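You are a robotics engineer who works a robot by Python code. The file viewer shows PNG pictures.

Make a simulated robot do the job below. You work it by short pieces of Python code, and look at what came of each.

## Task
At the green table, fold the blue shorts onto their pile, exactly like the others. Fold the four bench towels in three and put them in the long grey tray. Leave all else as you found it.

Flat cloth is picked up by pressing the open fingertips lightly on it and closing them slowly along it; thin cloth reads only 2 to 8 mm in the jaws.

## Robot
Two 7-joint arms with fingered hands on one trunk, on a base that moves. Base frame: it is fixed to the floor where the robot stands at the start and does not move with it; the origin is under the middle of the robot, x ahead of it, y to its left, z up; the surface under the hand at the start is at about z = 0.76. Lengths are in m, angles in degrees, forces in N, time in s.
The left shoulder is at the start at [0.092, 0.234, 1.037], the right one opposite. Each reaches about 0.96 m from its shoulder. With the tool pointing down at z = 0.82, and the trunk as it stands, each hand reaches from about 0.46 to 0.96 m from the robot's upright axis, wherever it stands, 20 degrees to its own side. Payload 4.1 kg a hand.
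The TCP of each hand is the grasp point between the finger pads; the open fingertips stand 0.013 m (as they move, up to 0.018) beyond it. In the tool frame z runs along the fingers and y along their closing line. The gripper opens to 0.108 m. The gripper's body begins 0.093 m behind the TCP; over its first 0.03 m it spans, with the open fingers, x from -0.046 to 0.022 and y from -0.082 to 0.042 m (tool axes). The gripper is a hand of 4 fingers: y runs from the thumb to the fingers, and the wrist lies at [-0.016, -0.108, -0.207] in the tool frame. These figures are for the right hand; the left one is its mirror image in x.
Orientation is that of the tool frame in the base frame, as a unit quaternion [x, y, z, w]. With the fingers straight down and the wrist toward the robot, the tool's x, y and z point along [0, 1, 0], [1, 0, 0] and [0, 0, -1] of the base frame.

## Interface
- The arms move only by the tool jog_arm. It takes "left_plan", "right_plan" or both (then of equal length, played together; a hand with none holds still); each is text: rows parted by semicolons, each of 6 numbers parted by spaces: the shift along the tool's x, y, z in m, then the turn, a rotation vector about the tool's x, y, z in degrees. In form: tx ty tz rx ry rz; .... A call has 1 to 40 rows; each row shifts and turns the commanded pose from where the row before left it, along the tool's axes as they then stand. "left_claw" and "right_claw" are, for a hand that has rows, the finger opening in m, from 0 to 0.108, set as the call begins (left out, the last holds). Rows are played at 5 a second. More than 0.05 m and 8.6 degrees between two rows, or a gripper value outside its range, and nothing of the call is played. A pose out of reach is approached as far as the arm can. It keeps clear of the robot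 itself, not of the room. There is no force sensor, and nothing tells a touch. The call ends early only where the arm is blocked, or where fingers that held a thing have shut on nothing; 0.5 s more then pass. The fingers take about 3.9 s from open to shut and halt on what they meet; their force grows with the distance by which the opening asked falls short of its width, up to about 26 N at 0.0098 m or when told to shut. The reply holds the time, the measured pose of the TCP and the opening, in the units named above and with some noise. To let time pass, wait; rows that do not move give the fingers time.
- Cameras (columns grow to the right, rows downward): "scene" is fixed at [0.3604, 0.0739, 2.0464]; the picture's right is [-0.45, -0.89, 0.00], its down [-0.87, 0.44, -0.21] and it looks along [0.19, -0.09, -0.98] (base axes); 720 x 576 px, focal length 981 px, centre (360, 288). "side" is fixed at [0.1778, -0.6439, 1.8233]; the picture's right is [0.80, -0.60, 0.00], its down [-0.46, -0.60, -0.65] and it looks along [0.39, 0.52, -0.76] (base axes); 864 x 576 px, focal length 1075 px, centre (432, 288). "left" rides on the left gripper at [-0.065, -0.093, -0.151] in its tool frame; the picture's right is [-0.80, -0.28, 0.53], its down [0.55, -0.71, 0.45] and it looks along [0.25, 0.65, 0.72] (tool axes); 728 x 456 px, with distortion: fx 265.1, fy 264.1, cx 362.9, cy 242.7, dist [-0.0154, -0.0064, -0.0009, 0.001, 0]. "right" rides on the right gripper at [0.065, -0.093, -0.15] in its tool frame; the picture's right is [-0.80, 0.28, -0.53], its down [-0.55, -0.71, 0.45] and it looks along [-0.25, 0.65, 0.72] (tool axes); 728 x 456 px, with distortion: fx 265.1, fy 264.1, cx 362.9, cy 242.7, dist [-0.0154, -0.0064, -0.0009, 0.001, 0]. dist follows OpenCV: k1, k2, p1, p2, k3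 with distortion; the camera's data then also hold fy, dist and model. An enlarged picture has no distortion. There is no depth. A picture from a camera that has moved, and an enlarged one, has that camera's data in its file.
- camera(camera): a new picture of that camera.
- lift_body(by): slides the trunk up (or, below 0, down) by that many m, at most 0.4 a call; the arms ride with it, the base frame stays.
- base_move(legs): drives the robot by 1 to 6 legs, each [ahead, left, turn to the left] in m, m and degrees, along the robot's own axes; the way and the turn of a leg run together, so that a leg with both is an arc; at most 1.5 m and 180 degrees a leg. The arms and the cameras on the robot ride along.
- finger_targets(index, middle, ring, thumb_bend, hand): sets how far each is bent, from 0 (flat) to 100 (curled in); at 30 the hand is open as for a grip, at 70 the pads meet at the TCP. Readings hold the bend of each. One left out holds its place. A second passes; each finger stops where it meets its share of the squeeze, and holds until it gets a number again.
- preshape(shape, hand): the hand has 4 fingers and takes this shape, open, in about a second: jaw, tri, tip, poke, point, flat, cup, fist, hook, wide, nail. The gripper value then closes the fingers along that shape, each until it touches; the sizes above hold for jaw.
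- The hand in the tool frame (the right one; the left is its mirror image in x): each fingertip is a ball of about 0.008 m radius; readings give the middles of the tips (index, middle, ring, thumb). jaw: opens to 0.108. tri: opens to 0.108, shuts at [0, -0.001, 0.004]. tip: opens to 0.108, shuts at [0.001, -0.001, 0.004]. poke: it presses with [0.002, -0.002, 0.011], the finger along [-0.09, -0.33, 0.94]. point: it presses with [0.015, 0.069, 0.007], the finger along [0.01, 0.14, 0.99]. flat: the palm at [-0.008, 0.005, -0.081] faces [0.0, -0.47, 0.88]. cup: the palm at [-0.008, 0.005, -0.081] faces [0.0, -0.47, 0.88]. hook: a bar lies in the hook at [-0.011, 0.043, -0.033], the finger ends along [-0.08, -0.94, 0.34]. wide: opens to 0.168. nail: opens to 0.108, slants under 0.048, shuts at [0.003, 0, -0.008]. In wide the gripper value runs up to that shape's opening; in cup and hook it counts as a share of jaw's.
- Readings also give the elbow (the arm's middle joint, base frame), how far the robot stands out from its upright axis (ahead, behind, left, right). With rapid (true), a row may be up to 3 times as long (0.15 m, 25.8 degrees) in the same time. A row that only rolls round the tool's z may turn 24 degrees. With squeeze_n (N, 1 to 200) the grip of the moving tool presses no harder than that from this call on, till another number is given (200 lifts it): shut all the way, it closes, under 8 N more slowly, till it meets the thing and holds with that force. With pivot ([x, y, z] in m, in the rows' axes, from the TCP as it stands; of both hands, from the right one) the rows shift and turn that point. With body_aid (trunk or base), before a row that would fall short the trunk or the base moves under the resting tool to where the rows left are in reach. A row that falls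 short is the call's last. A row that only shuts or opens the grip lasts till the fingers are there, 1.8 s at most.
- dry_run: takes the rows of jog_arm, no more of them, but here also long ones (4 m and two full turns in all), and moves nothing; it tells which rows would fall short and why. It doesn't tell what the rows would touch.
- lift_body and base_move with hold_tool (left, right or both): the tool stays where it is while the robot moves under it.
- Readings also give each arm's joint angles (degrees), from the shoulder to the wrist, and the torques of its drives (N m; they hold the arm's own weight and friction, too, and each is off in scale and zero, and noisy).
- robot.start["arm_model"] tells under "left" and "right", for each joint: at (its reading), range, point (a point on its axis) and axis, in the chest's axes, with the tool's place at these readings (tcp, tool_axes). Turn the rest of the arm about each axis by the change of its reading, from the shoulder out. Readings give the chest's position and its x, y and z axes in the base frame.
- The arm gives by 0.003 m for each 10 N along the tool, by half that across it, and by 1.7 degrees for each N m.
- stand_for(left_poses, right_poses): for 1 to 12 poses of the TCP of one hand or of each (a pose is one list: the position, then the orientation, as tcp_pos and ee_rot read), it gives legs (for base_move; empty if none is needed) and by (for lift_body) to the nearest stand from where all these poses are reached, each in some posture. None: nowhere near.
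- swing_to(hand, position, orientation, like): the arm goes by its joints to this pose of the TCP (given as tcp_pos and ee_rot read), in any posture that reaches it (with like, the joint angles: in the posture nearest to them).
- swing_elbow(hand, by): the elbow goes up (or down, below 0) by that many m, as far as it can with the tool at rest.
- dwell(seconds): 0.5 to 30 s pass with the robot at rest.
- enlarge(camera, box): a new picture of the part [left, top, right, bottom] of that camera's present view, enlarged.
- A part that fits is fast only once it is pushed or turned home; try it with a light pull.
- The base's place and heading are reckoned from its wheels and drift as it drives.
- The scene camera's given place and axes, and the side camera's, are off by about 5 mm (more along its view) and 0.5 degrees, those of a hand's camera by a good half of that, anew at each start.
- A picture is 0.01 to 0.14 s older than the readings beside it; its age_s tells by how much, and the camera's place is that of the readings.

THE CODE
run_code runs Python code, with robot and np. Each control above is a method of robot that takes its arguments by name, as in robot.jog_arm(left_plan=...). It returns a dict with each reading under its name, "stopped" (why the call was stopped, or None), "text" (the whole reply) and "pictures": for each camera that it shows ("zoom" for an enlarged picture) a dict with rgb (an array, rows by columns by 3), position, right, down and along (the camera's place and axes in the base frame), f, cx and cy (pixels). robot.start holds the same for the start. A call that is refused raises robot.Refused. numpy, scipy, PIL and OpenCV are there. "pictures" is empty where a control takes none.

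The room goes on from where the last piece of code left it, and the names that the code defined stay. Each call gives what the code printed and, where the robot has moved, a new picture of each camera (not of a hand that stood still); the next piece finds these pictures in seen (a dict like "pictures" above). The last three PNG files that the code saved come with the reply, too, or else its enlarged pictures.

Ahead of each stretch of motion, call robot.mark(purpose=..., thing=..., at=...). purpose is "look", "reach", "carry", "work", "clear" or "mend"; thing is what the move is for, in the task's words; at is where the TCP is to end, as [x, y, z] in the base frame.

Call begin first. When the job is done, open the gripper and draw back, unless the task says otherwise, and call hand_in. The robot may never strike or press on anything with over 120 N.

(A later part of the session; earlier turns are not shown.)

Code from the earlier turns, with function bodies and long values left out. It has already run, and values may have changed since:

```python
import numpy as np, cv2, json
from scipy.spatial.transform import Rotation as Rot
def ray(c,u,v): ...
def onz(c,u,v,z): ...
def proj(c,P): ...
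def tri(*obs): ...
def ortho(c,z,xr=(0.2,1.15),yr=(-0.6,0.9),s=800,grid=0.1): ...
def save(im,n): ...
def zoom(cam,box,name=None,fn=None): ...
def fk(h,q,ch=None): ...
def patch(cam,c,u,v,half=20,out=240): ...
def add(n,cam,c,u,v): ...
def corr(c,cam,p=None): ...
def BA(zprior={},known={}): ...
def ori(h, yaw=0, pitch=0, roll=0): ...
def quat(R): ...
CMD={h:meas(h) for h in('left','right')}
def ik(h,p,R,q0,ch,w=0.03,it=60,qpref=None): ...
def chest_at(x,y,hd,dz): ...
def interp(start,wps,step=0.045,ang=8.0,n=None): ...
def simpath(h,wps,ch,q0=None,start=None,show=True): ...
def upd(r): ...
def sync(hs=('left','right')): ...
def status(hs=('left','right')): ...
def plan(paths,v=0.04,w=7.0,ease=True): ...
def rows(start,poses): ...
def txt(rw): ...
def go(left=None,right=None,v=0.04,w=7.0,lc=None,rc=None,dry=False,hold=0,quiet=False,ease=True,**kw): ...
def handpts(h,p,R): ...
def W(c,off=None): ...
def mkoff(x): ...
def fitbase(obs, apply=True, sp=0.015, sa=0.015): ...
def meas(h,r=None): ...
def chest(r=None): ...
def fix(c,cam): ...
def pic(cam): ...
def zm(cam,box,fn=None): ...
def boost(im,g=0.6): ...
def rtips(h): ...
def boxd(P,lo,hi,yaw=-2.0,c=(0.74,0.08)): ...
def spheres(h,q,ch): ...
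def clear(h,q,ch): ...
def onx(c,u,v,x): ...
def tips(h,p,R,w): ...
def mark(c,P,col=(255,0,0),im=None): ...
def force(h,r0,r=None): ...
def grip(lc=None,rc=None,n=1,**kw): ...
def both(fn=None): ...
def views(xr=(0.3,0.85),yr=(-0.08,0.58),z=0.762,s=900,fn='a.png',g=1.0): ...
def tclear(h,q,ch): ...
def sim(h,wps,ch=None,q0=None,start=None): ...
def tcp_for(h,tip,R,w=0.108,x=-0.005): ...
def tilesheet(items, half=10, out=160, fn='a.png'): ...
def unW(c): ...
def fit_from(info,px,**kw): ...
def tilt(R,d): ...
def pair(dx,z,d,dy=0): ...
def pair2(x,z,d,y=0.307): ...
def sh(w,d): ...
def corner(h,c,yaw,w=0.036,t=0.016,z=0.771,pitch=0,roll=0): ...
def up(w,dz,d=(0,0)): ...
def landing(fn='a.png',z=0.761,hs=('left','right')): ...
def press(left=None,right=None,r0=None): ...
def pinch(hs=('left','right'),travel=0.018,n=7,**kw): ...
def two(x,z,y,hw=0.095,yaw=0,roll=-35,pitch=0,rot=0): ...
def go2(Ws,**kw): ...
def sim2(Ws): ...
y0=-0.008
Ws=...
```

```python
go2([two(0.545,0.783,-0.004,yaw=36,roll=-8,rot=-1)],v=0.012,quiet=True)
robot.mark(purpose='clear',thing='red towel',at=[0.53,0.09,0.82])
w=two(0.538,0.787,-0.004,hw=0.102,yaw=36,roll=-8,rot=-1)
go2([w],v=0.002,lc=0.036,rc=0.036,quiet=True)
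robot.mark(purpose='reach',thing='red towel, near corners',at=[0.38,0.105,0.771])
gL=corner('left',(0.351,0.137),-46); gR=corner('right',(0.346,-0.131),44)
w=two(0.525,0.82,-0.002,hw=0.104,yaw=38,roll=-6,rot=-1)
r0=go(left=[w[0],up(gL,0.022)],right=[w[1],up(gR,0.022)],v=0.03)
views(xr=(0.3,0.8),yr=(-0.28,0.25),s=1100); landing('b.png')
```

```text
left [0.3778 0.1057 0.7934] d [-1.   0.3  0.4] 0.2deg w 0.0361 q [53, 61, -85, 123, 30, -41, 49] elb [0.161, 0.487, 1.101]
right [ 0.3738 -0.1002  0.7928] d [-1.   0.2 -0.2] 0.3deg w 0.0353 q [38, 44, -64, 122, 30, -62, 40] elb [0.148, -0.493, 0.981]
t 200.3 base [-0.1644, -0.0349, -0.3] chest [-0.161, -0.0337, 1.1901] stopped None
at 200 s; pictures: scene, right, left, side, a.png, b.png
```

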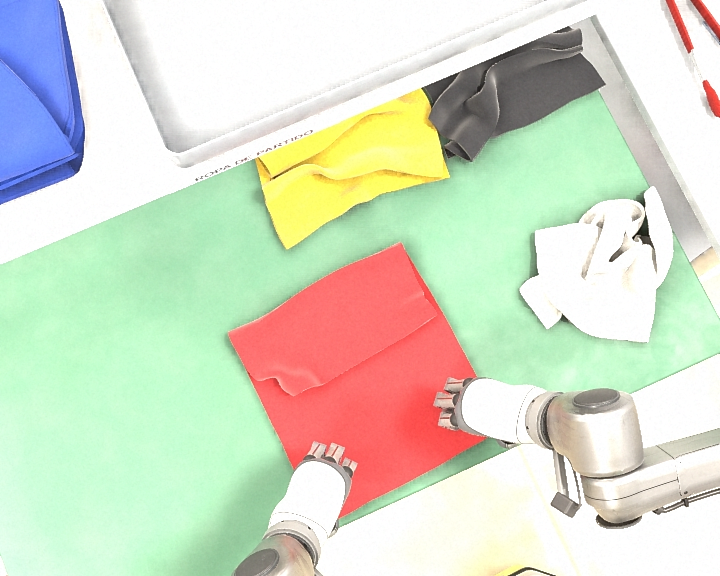

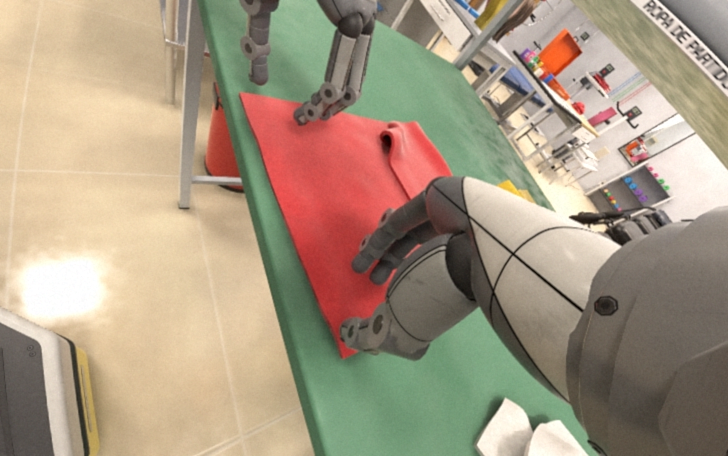

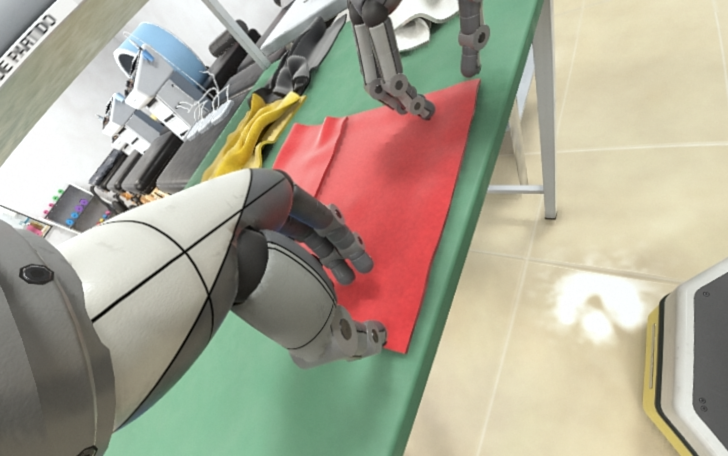

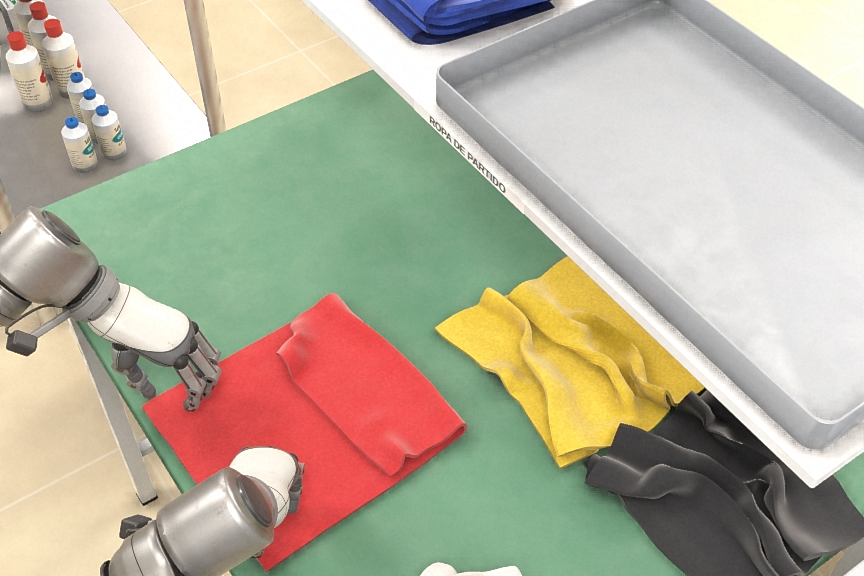

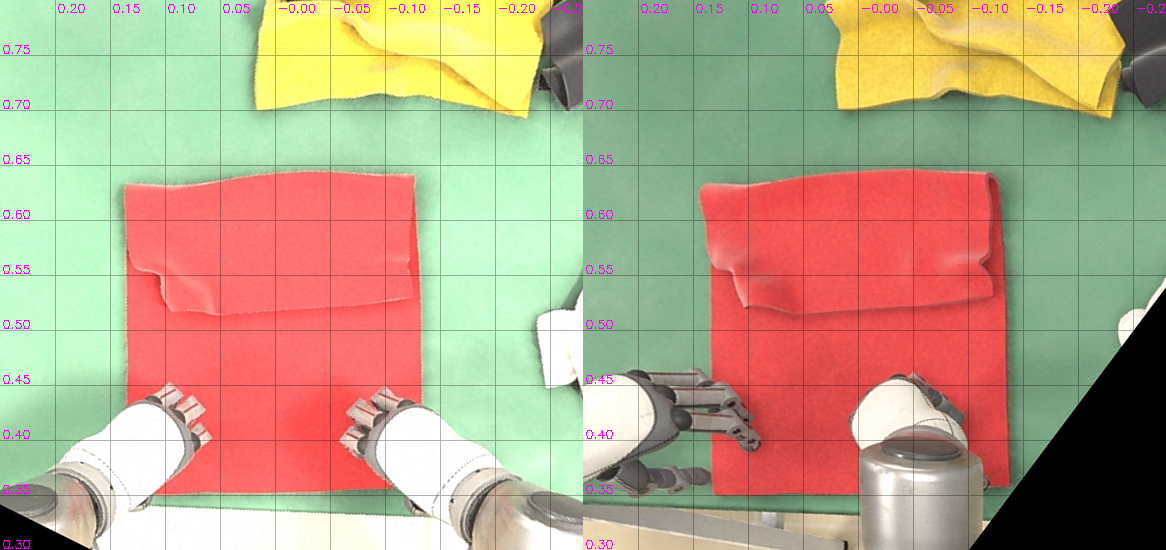

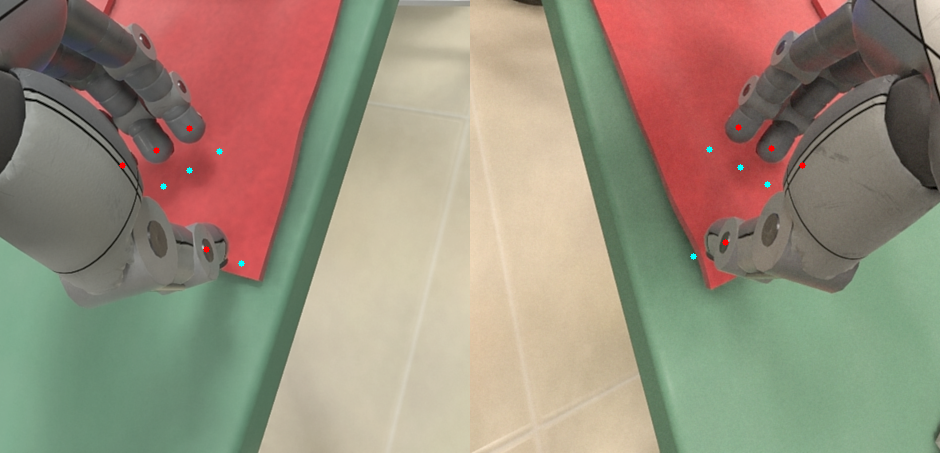

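```python
a=zm('side',[240,280,390,380]); save(a['rgb'],'a.png')
b=zm('right',[350,95,470,190]); save(b['rgb'],'b.png')
c=zm('scene',[215,310,345,414]); save(ortho(c,0.765,xr=(0.48,0.66),yr=(0.0,0.17),s=3000,grid=0.05),'c.png')
```

```text
at 200 s; pictures: a.png, b.png, c.png
```

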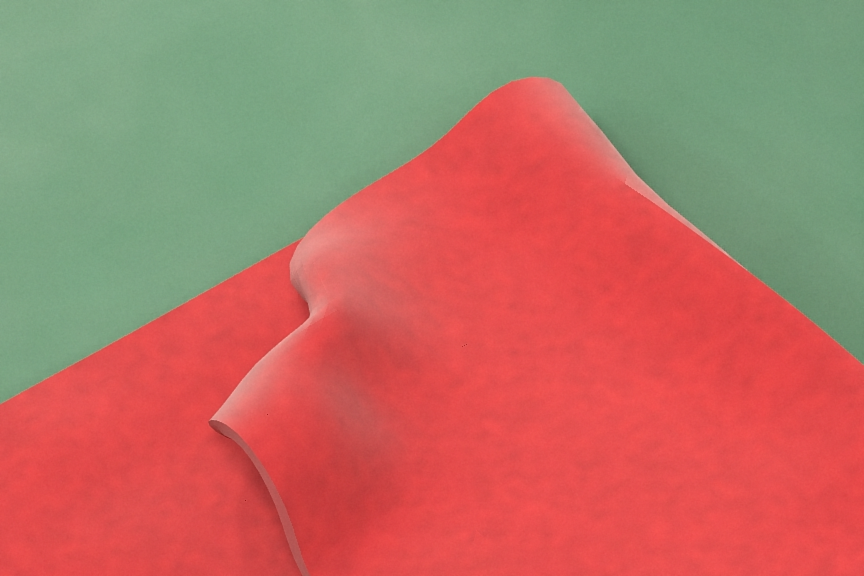

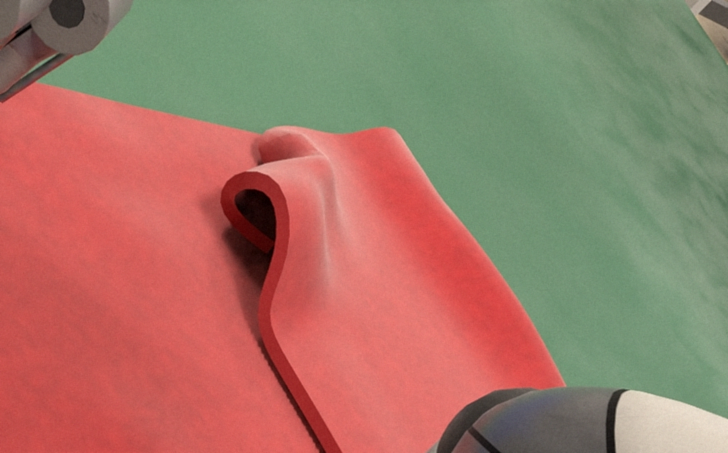

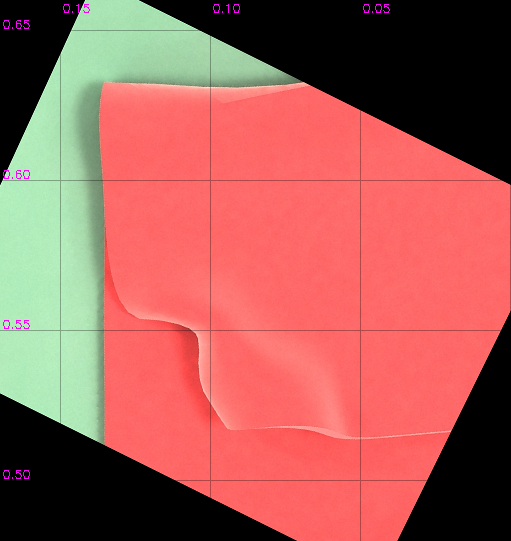

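```python
print('apex',tri((a,211,421),(b,243,172)))
for p in[(243,172),(250,191),(222,200),(268,250),(288,215),(262,315)]: print(p,onx(b,*p,0.516).round(4))
```

```text
apex (array([0.5134, 0.0892, 0.7837]), [0.001, 0.001])
(243, 172) [0.516  0.0924 0.7823]
(250, 191) [0.516  0.0865 0.7814]
(222, 200) [0.516  0.0923 0.7721]
(268, 250) [0.516  0.0692 0.7777]
(288, 215) [0.516  0.0716 0.7882]
(262, 315) [0.516  0.0567 0.7664]
at 200 s; pictures: none, as the robot has not moved
```

```python
robot.mark(purpose='mend',thing='red towel, tucked corner',at=[0.53,0.15,0.82])
def by_thumb(h,tip,R,w): return (np.array(tip)-R@np.array([0.002*(1 if h=='left' else -1),-(w/2+0.008),0.003]),R)
RH=ori('left',-15,38,0); wH=0.06
PL=[by_thumb('left',(0.44,0.095,0.795),ori('left',-28,22,0),wH),by_thumb('left',(0.495,0.086,0.778),RH,wH),by_thumb('left',(0.53,0.081,0.7755),RH,wH)]
PL2=[by_thumb('left',(0.535,0.09,0.79),RH,wH),by_thumb('left',(0.53,0.12,0.796),RH,wH),by_thumb('left',(0.51,0.155,0.796),RH,wH)]
sim('left',PL+PL2)
go(left=PL,lc=wH,v=[0.025,0.02,0.008],w=6)
a=zm('side',[200,260,390,387]); save(a['rgb'],'a.png')
```

```text
l [0.469 0.077 0.812] e0.000 [ 35  49 -66 111  -2 -41  67] elb [0.13 0.45 0.99] wr [0.32 0.18 0.96] shelf (0.243, 14) table (0.107, 2)
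l [0.522 0.077 0.804] e0.000 [ 23  33 -51  96 -33 -37  78] elb [0.08 0.38 0.89] wr [0.32 0.15 0.9 ] shelf (0.222, 14) table (0.028, 2)
l [0.557 0.072 0.801] e0.000 [ 27  31 -50  89 -33 -34  79] elb [0.1  0.36 0.9 ] wr [0.36 0.14 0.9 ] shelf (0.197, 14) table (0.007, 2)
l [0.562 0.081 0.816] e0.000 [ 28  33 -51  91 -30 -34  78] elb [0.11 0.37 0.91] wr [0.36 0.15 0.91] shelf (0.184, 14) table (0.02, 2)
l [0.557 0.111 0.822] e0.000 [ 26  37 -50  93 -28 -33  78] elb [0.1  0.4  0.92] wr [0.36 0.18 0.92] shelf (0.184, 14) table (0.024, 2)
l [0.537 0.146 0.822] e0.000 [ 23  41 -48  97 -29 -31  79] elb [0.07 0.43 0.92] wr [0.34 0.22 0.92] shelf (0.19, 14) table (0.03, 2)
left [0.5555 0.0726 0.8014] d [-1.1  0.8  0.1] 0.1deg w 0.0593 q [26, 31, -50, 90, -33, -34, 79] elb [0.1, 0.368, 0.898]
t 203.5 base [-0.1644, -0.0349, -0.3] chest [-0.1609, -0.0342, 1.1901] stopped None
at 204 s; pictures: scene, left, side, a.png
```

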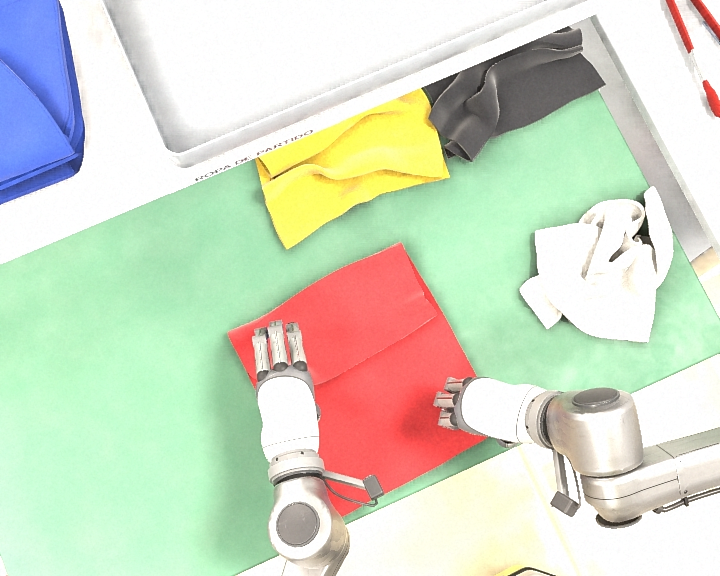

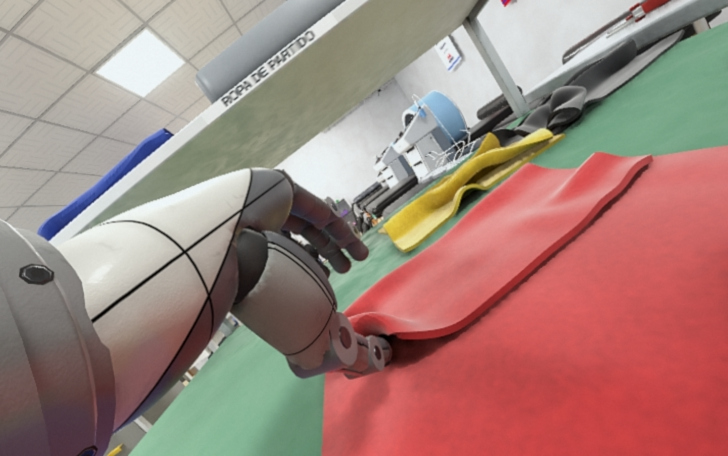

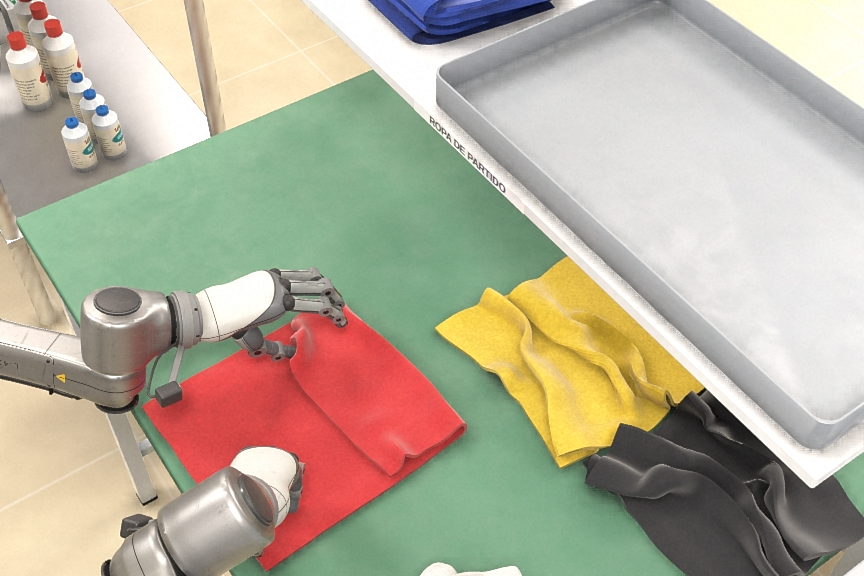

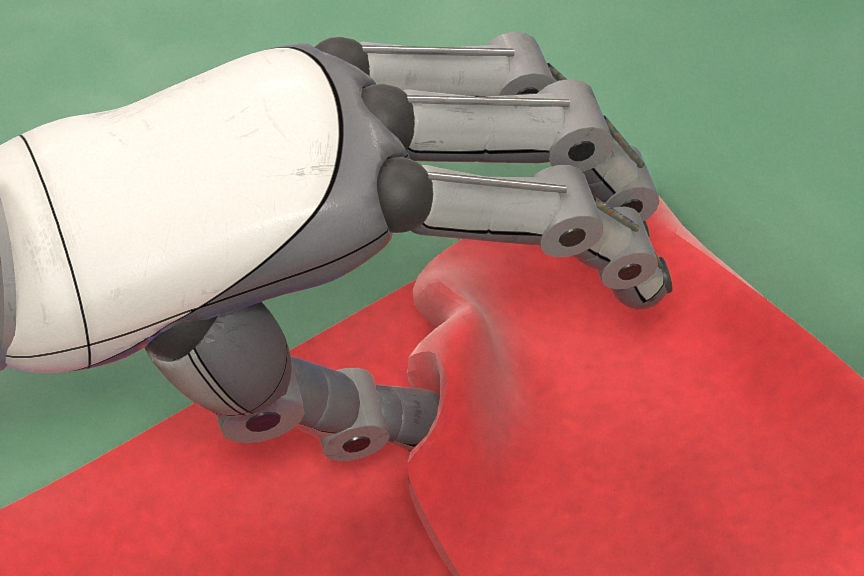

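```python
PL2=[by_thumb('left',(0.534,0.088,0.792),RH,wH),by_thumb('left',(0.534,0.115,0.80),RH,wH),by_thumb('left',(0.522,0.155,0.80),RH,wH),by_thumb('left',(0.49,0.165,0.805),ori('left',-22,28,0),wH)]
go(left=PL2,v=[0.008,0.012,0.015,0.02],w=6)
a=zm('side',[200,260,390,387]); save(a['rgb'],'a.png')
views(xr=(0.3,0.8),yr=(-0.28,0.25),s=1100,fn='b.png')
```

```text
left [0.5177 0.1522 0.8251] d [-1.3  1.1 -0.4] 0.2deg w 0.0593 q [31, 53, -59, 104, -8, -32, 74] elb [0.101, 0.475, 0.993]
t 206.2 base [-0.1644, -0.0349, -0.2] chest [-0.1609, -0.0336, 1.1899] stopped None
at 206 s; pictures: scene, left, side, a.png, b.png
```

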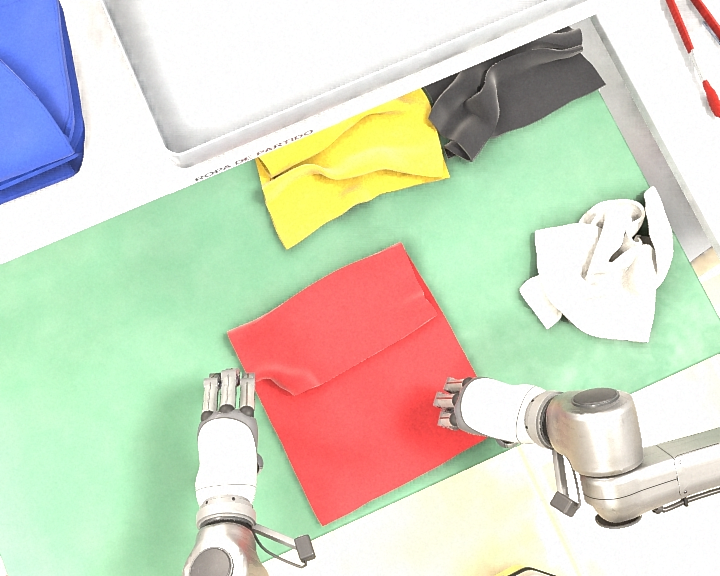

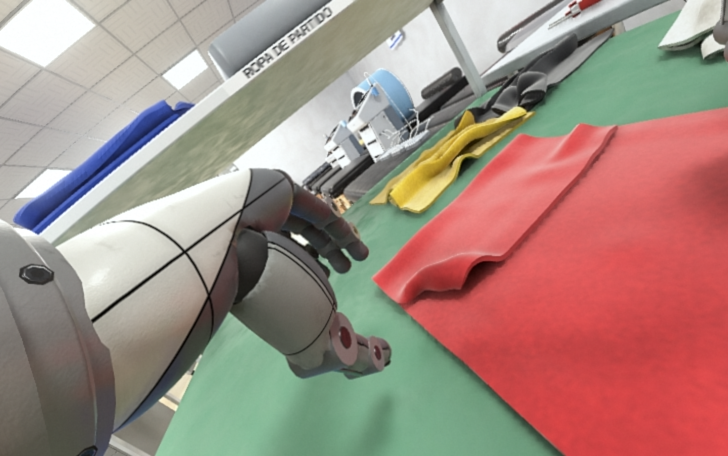

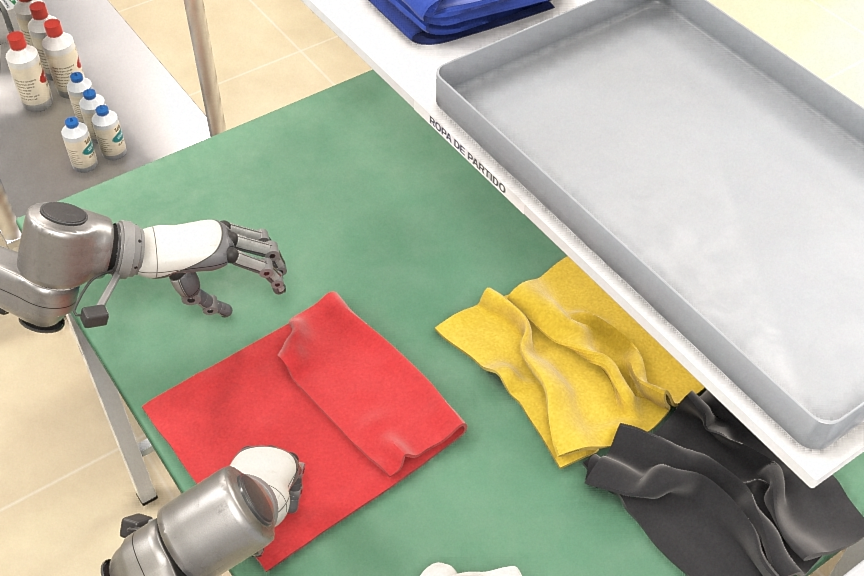

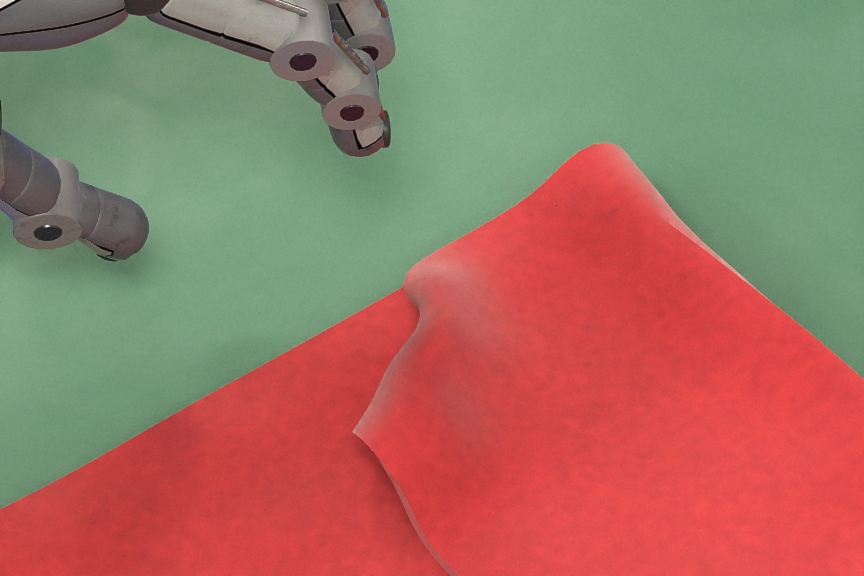

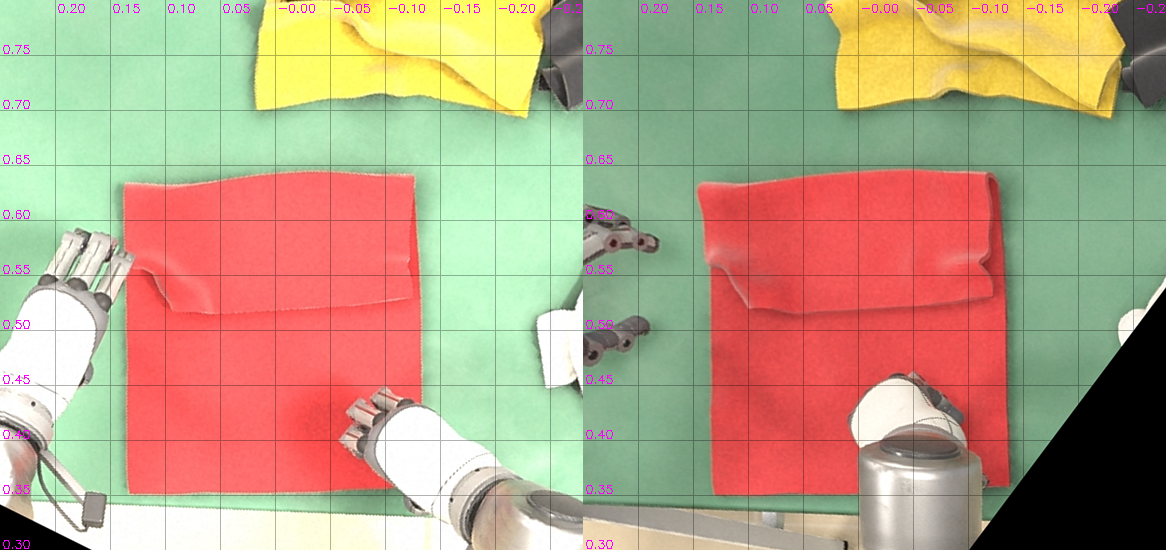

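```python
a=zm('left',[380,230,520,325]); save(boost(a['rgb'],0.7),'a.png')
b=zm('right',[360,105,470,180]); save(boost(b['rgb'],0.7),'b.png')
```

```text
at 206 s; pictures: a.png, b.png
```

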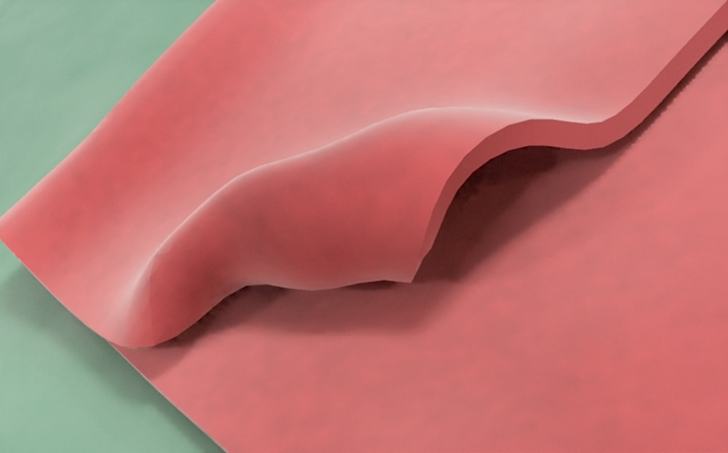

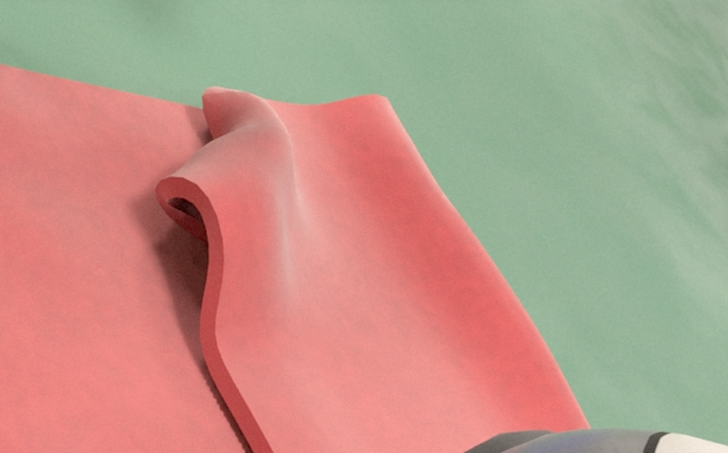

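```python
RH=ori('left',-15,35,0)
PL=[by_thumb('left',(0.485,0.10,0.79),RH,wH),by_thumb('left',(0.50,0.08,0.777),RH,wH),by_thumb('left',(0.54,0.076,0.7755),RH,wH),by_thumb('left',(0.548,0.078,0.795),RH,wH),by_thumb('left',(0.558,0.082,0.818),RH,wH)]
go(left=PL,v=[0.025,0.015,0.01,0.01,0.01],w=6)
a=zm('side',[200,250,390,377]); save(a['rgb'],'a.png')
b=zm('right',[330,70,490,180]); save(boost(b['rgb'],0.7),'b.png')
```

```text
left [0.5851 0.0735 0.8421] d [-0.8  1.  -0.2] 0.2deg w 0.0593 q [35, 36, -55, 92, -19, -40, 76] elb [0.147, 0.382, 0.943]
t 209.4 base [-0.1644, -0.0349, -0.3] chest [-0.1607, -0.0341, 1.1906] stopped None
at 210 s; pictures: scene, left, side, a.png, b.png
```

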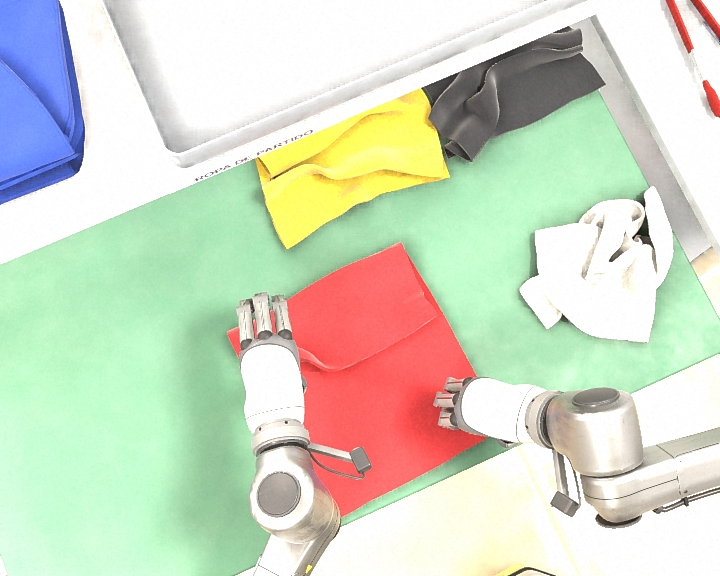

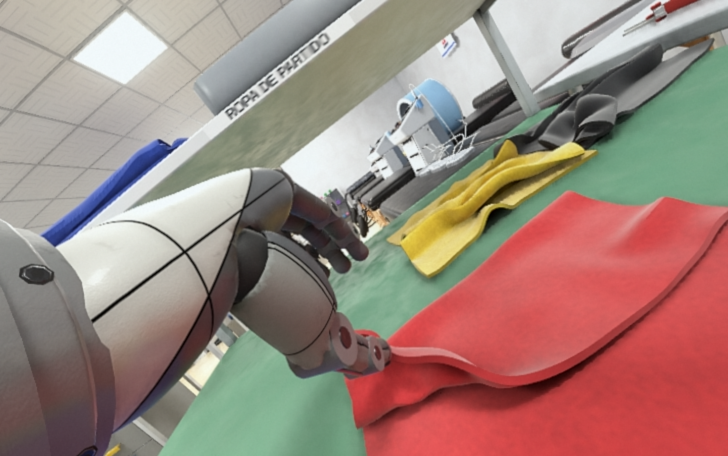

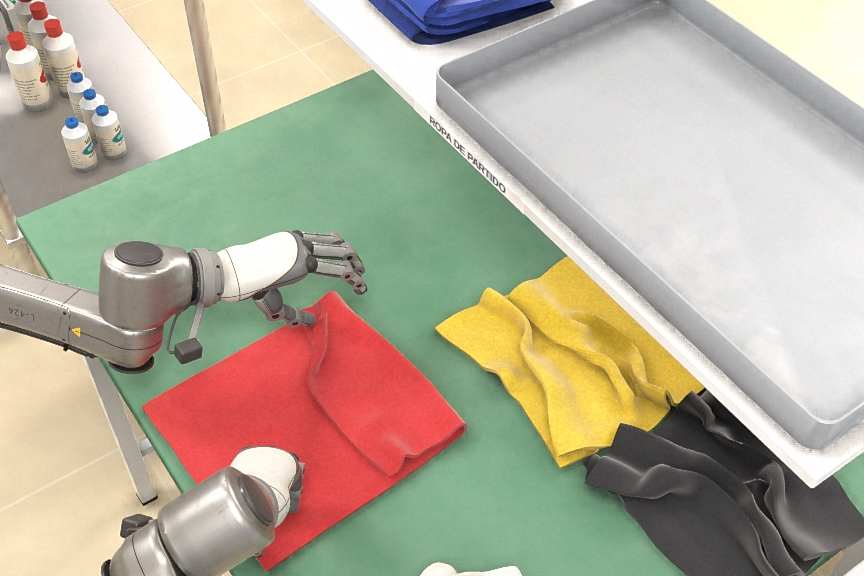

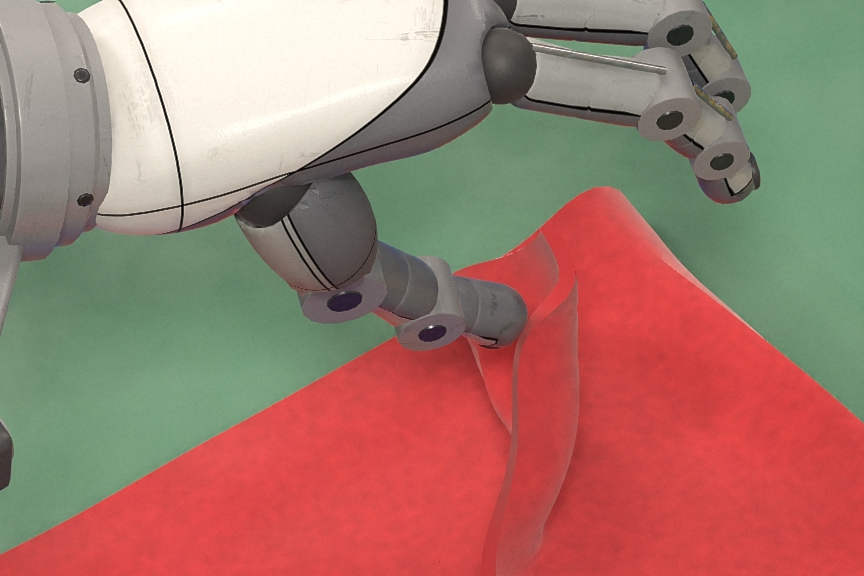

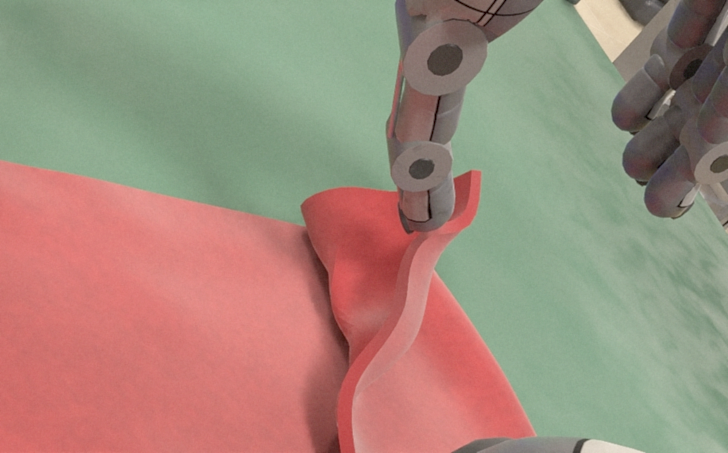

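```python
PL=[by_thumb('left',(0.54,0.10,0.80),RH,wH),by_thumb('left',(0.515,0.128,0.786),RH,wH),by_thumb('left',(0.485,0.15,0.786),ori('left',-20,28,0),wH)]
go(left=PL,v=0.01,w=6)
a=zm('side',[200,250,390,377]); save(a['rgb'],'a.png')
views(xr=(0.3,0.8),yr=(-0.28,0.25),s=1100,fn='b.png')
```

```text
left [0.5133 0.1387 0.8062] d [-1.2  1.5 -0.3] 0.3deg w 0.0593 q [29, 49, -58, 103, -13, -35, 75] elb [0.098, 0.459, 0.971]
t 212.3 base [-0.1644, -0.0349, -0.3] chest [-0.161, -0.0336, 1.1901] stopped None
at 212 s; pictures: scene, left, side, a.png, b.png
```

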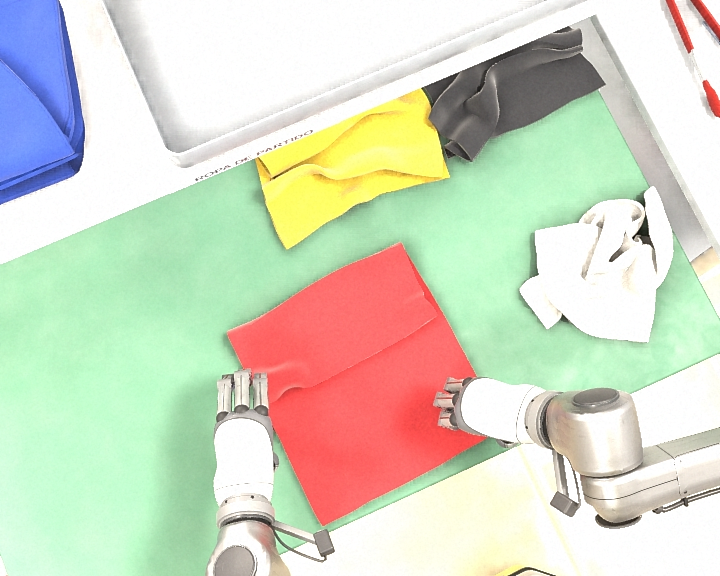

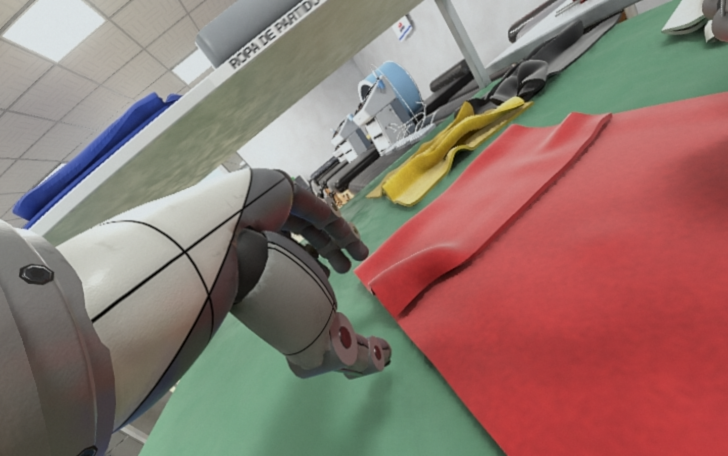

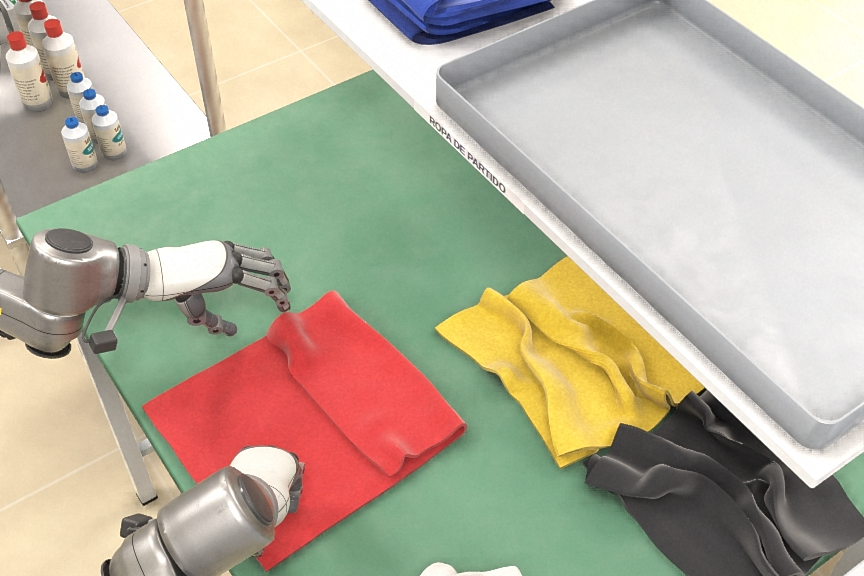

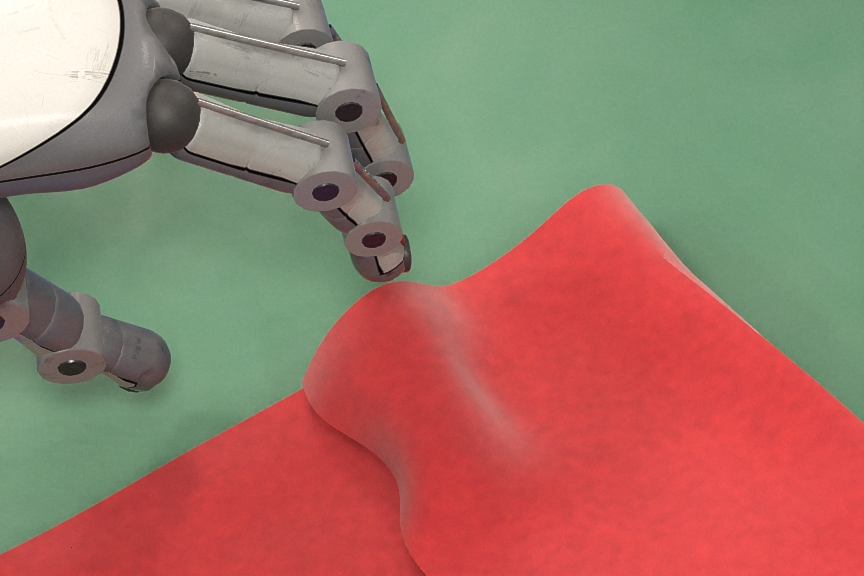

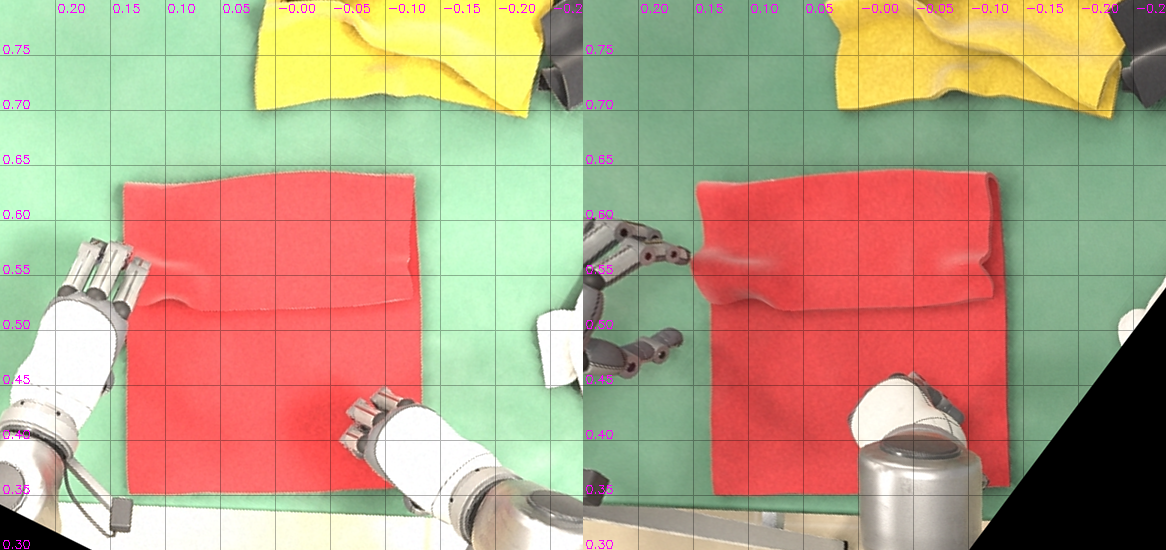

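```python
robot.mark(purpose='reach',thing='red towel, near corners',at=[0.38,0.105,0.771])
wP=0.032
gL=corner('left',(0.352,0.134),-44,w=wP,t=0.015,z=0.772); gR=corner('right',(0.356,-0.134),45,w=wP,t=0.015,z=0.772)
r0=go(left=[((0.44,0.125,0.81),ori('left',-34,12,0)),up(gL,0.018)],right=[up(gR,0.02),up(gR,0.018)],lc=wP,rc=wP,v=0.03,w=6)
landing('b.png')
```

```text
left [0.3768 0.1069 0.7896] d [-1.9  1.5 -0.4] 0.1deg w 0.0329 q [55, 61, -89, 123, 26, -40, 55] elb [0.167, 0.485, 1.109]
right [ 0.3813 -0.1046  0.7901] d [-0.9  0.4  0.1] 0.2deg w 0.0317 q [39, 44, -64, 121, 31, -61, 38] elb [0.15, -0.494, 0.985]
t 214.2 base [-0.1644, -0.0349, -0.2] chest [-0.1607, -0.0339, 1.1903] stopped None
at 214 s; pictures: scene, right, left, side, b.png
```

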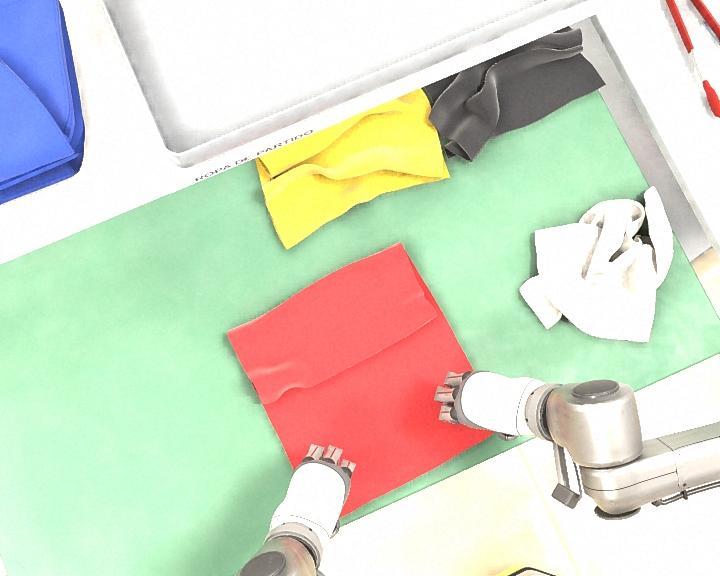

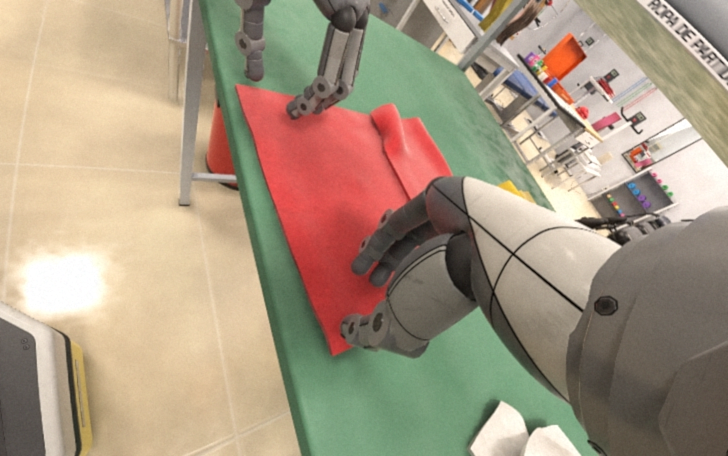

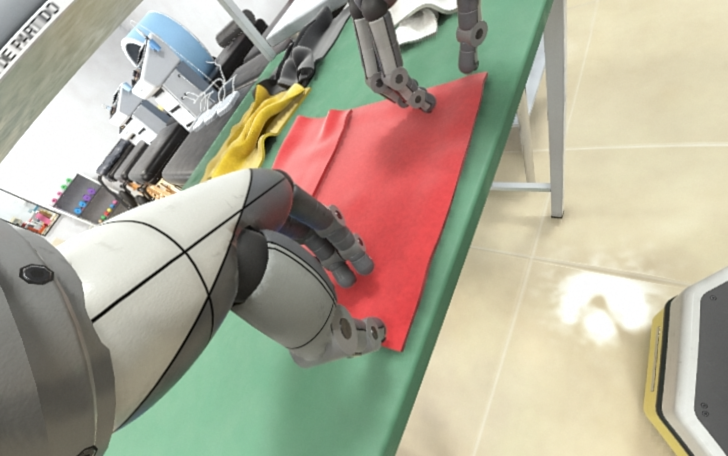

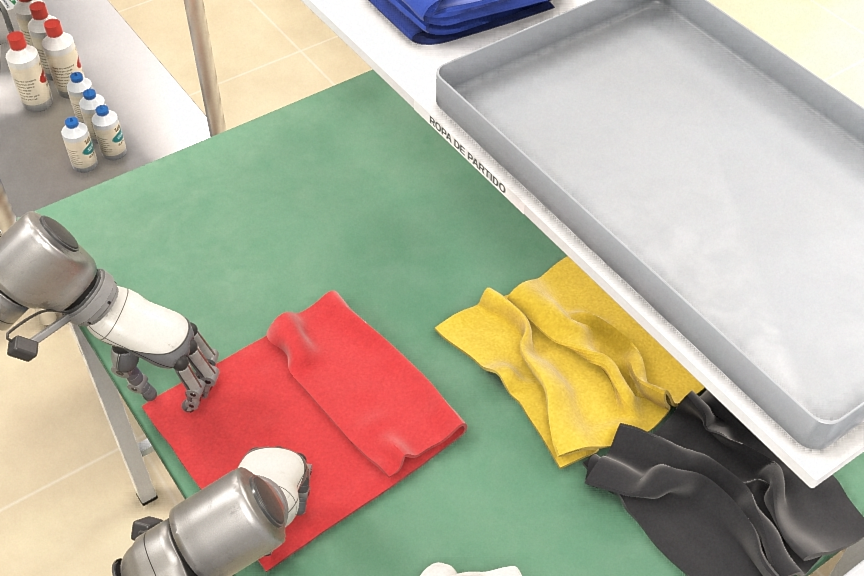

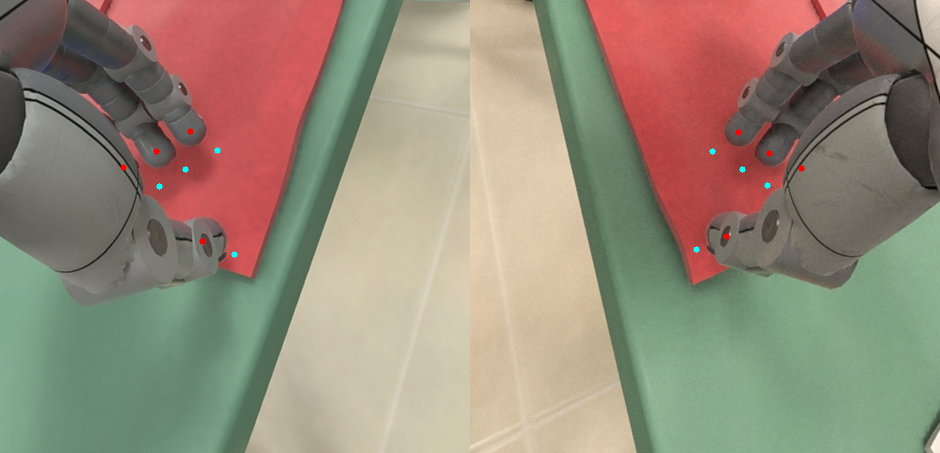

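```python
gR=(gR[0]+[0.002,-0.003,0],gR[1]); gL=(gL[0]+[0.002,-0.001,0],gL[1])
press(gL,gR,r0); pinch(travel=0.016,n=6)
robot.mark(purpose='work',thing='red towel, second fold',at=[0.605,0.10,0.80])
def T(l,r,yaw,pitch,roll): return (np.array(l),ori('left',-yaw,pitch,roll)),(np.array(r),ori('right',yaw,pitch,roll))
pl,pr=CMD['left'][0],CMD['right'][0]; print(pl,pr)
Ws=[T(pl+[0.002,0,0.016],pr+[0.002,0,0.016],44,0,0),T((0.425,0.097,0.83),(0.43,-0.094,0.83),34,8,-8),T((0.495,0.099,0.872),(0.50,-0.093,0.872),22,18,-15),T((0.56,0.101,0.845),(0.566,-0.092,0.845),12,26,-20),T((0.597,0.102,0.812),(0.604,-0.091,0.812),8,30,-20)]
sim2(Ws)
go2(Ws,v=[0.012,0.02,0.025,0.025,0.02],w=5)
views(xr=(0.3,0.8),yr=(-0.28,0.25),s=1100)
```

```text
left d [-1.6  1.   2.9] tips z [0.7708 0.7704 0.7752 0.7715] [-0.9  2.   7. ]
right d [-0.1  1.2  3.2] tips z [0.7712 0.7715 0.7742 0.7719] [-2.3  0.3  8.9]
left w 0.0 [68.0, 74.0, 72.0, 70.0] d [-1.5  1.   3.2] [[-0.01, 0.005, 0.004], [0.011, -0.005, 0.002], [0.027, 0.0, -0.0], [-0.003, 0.0, 0.003]] None 217.8
right w 0.0 [70.0, 71.0, 72.0, 69.0] d [-0.2  1.   3.8] [[0.007, 0.004, 0.004], [-0.007, 0.003, 0.005], [-0.027, 0.001, -0.0], [-0.001, -0.012, 0.004]] None 217.8
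[0.39217437 0.09335511 0.772     ] [ 0.39547666 -0.09669491  0.772     ]
l [0.394 0.093 0.788] e0.000 [ 57  58 -89 119  29 -40  54] elb [0.18 0.47 1.1 ] wr [0.33 0.18 1.  ] shelf (0.308, 18) table (0.14, 17)
l [0.425 0.097 0.83 ] e0.000 [ 52  61 -80 118  27 -35  63] elb [0.16 0.49 1.1 ] wr [0.34 0.21 1.02] shelf (0.266, 14) table (0.154, 18)
l [0.495 0.099 0.872] e0.000 [ 46  58 -69 111  19 -31  73] elb [0.15 0.48 1.07] wr [0.37 0.22 1.02] shelf (0.19, 14) table (0.159, 2)
l [0.56  0.101 0.845] e0.000 [ 37  46 -57  96   6 -26  77] elb [0.14 0.44 0.99] wr [0.4  0.22 0.97] shelf (0.165, 14) table (0.091, 2)
l [0.597 0.102 0.812] e0.000 [ 33  37 -50  84  -4 -21  76] elb [0.14 0.39 0.94] wr [0.42 0.21 0.92] shelf (0.164, 13) table (0.042, 2)
r [ 0.397 -0.097  0.788] e0.000 [ 41  43 -65 117  32 -60  38] elb [ 0.17 -0.48  0.99] wr [ 0.33 -0.18  0.99] shelf (0.299, 18) table (0.14, 17)
r [ 0.43  -0.094  0.83 ] e0.000 [ 38  43 -57 117  31 -55  46] elb [ 0.16 -0.49  0.98] wr [ 0.34 -0.21  1.02] shelf (0.256, 14) table (0.154, 18)
r [ 0.5   -0.093  0.872] e0.000 [ 36  39 -49 111  24 -49  53] elb [ 0.15 -0.47  0.96] wr [ 0.37 -0.22  1.02] shelf (0.179, 14) table (0.175, 2)
r [ 0.566 -0.092  0.845] e0.000 [ 32  28 -44  96  10 -38  56] elb [ 0.14 -0.42  0.91] wr [ 0.41 -0.21  0.97] shelf (0.155, 14) table (0.111, 2)
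r [ 0.604 -0.091  0.812] e0.000 [ 31  21 -39  83   0 -29  56] elb [ 0.14 -0.37  0.89] wr [ 0.43 -0.2   0.92] shelf (0.156, 13) table (0.062, 2)
left [0.5956 0.1032 0.8121] d [-1.4  1.2  0.1] 0.2deg w 0.0 q [32, 37, -49, 86, -4, -21, 76] elb [0.131, 0.396, 0.938]
right [ 0.6043 -0.0906  0.8119] d [ 0.3  0.4 -0.1] 0.3deg w 0.0 q [30, 21, -39, 84, 0, -30, 56] elb [0.129, -0.371, 0.89]
t 221.1 base [-0.1644, -0.0349, -0.2] chest [-0.1602, -0.0336, 1.1901] stopped None
at 221 s; pictures: scene, right, left, side, a.png
```

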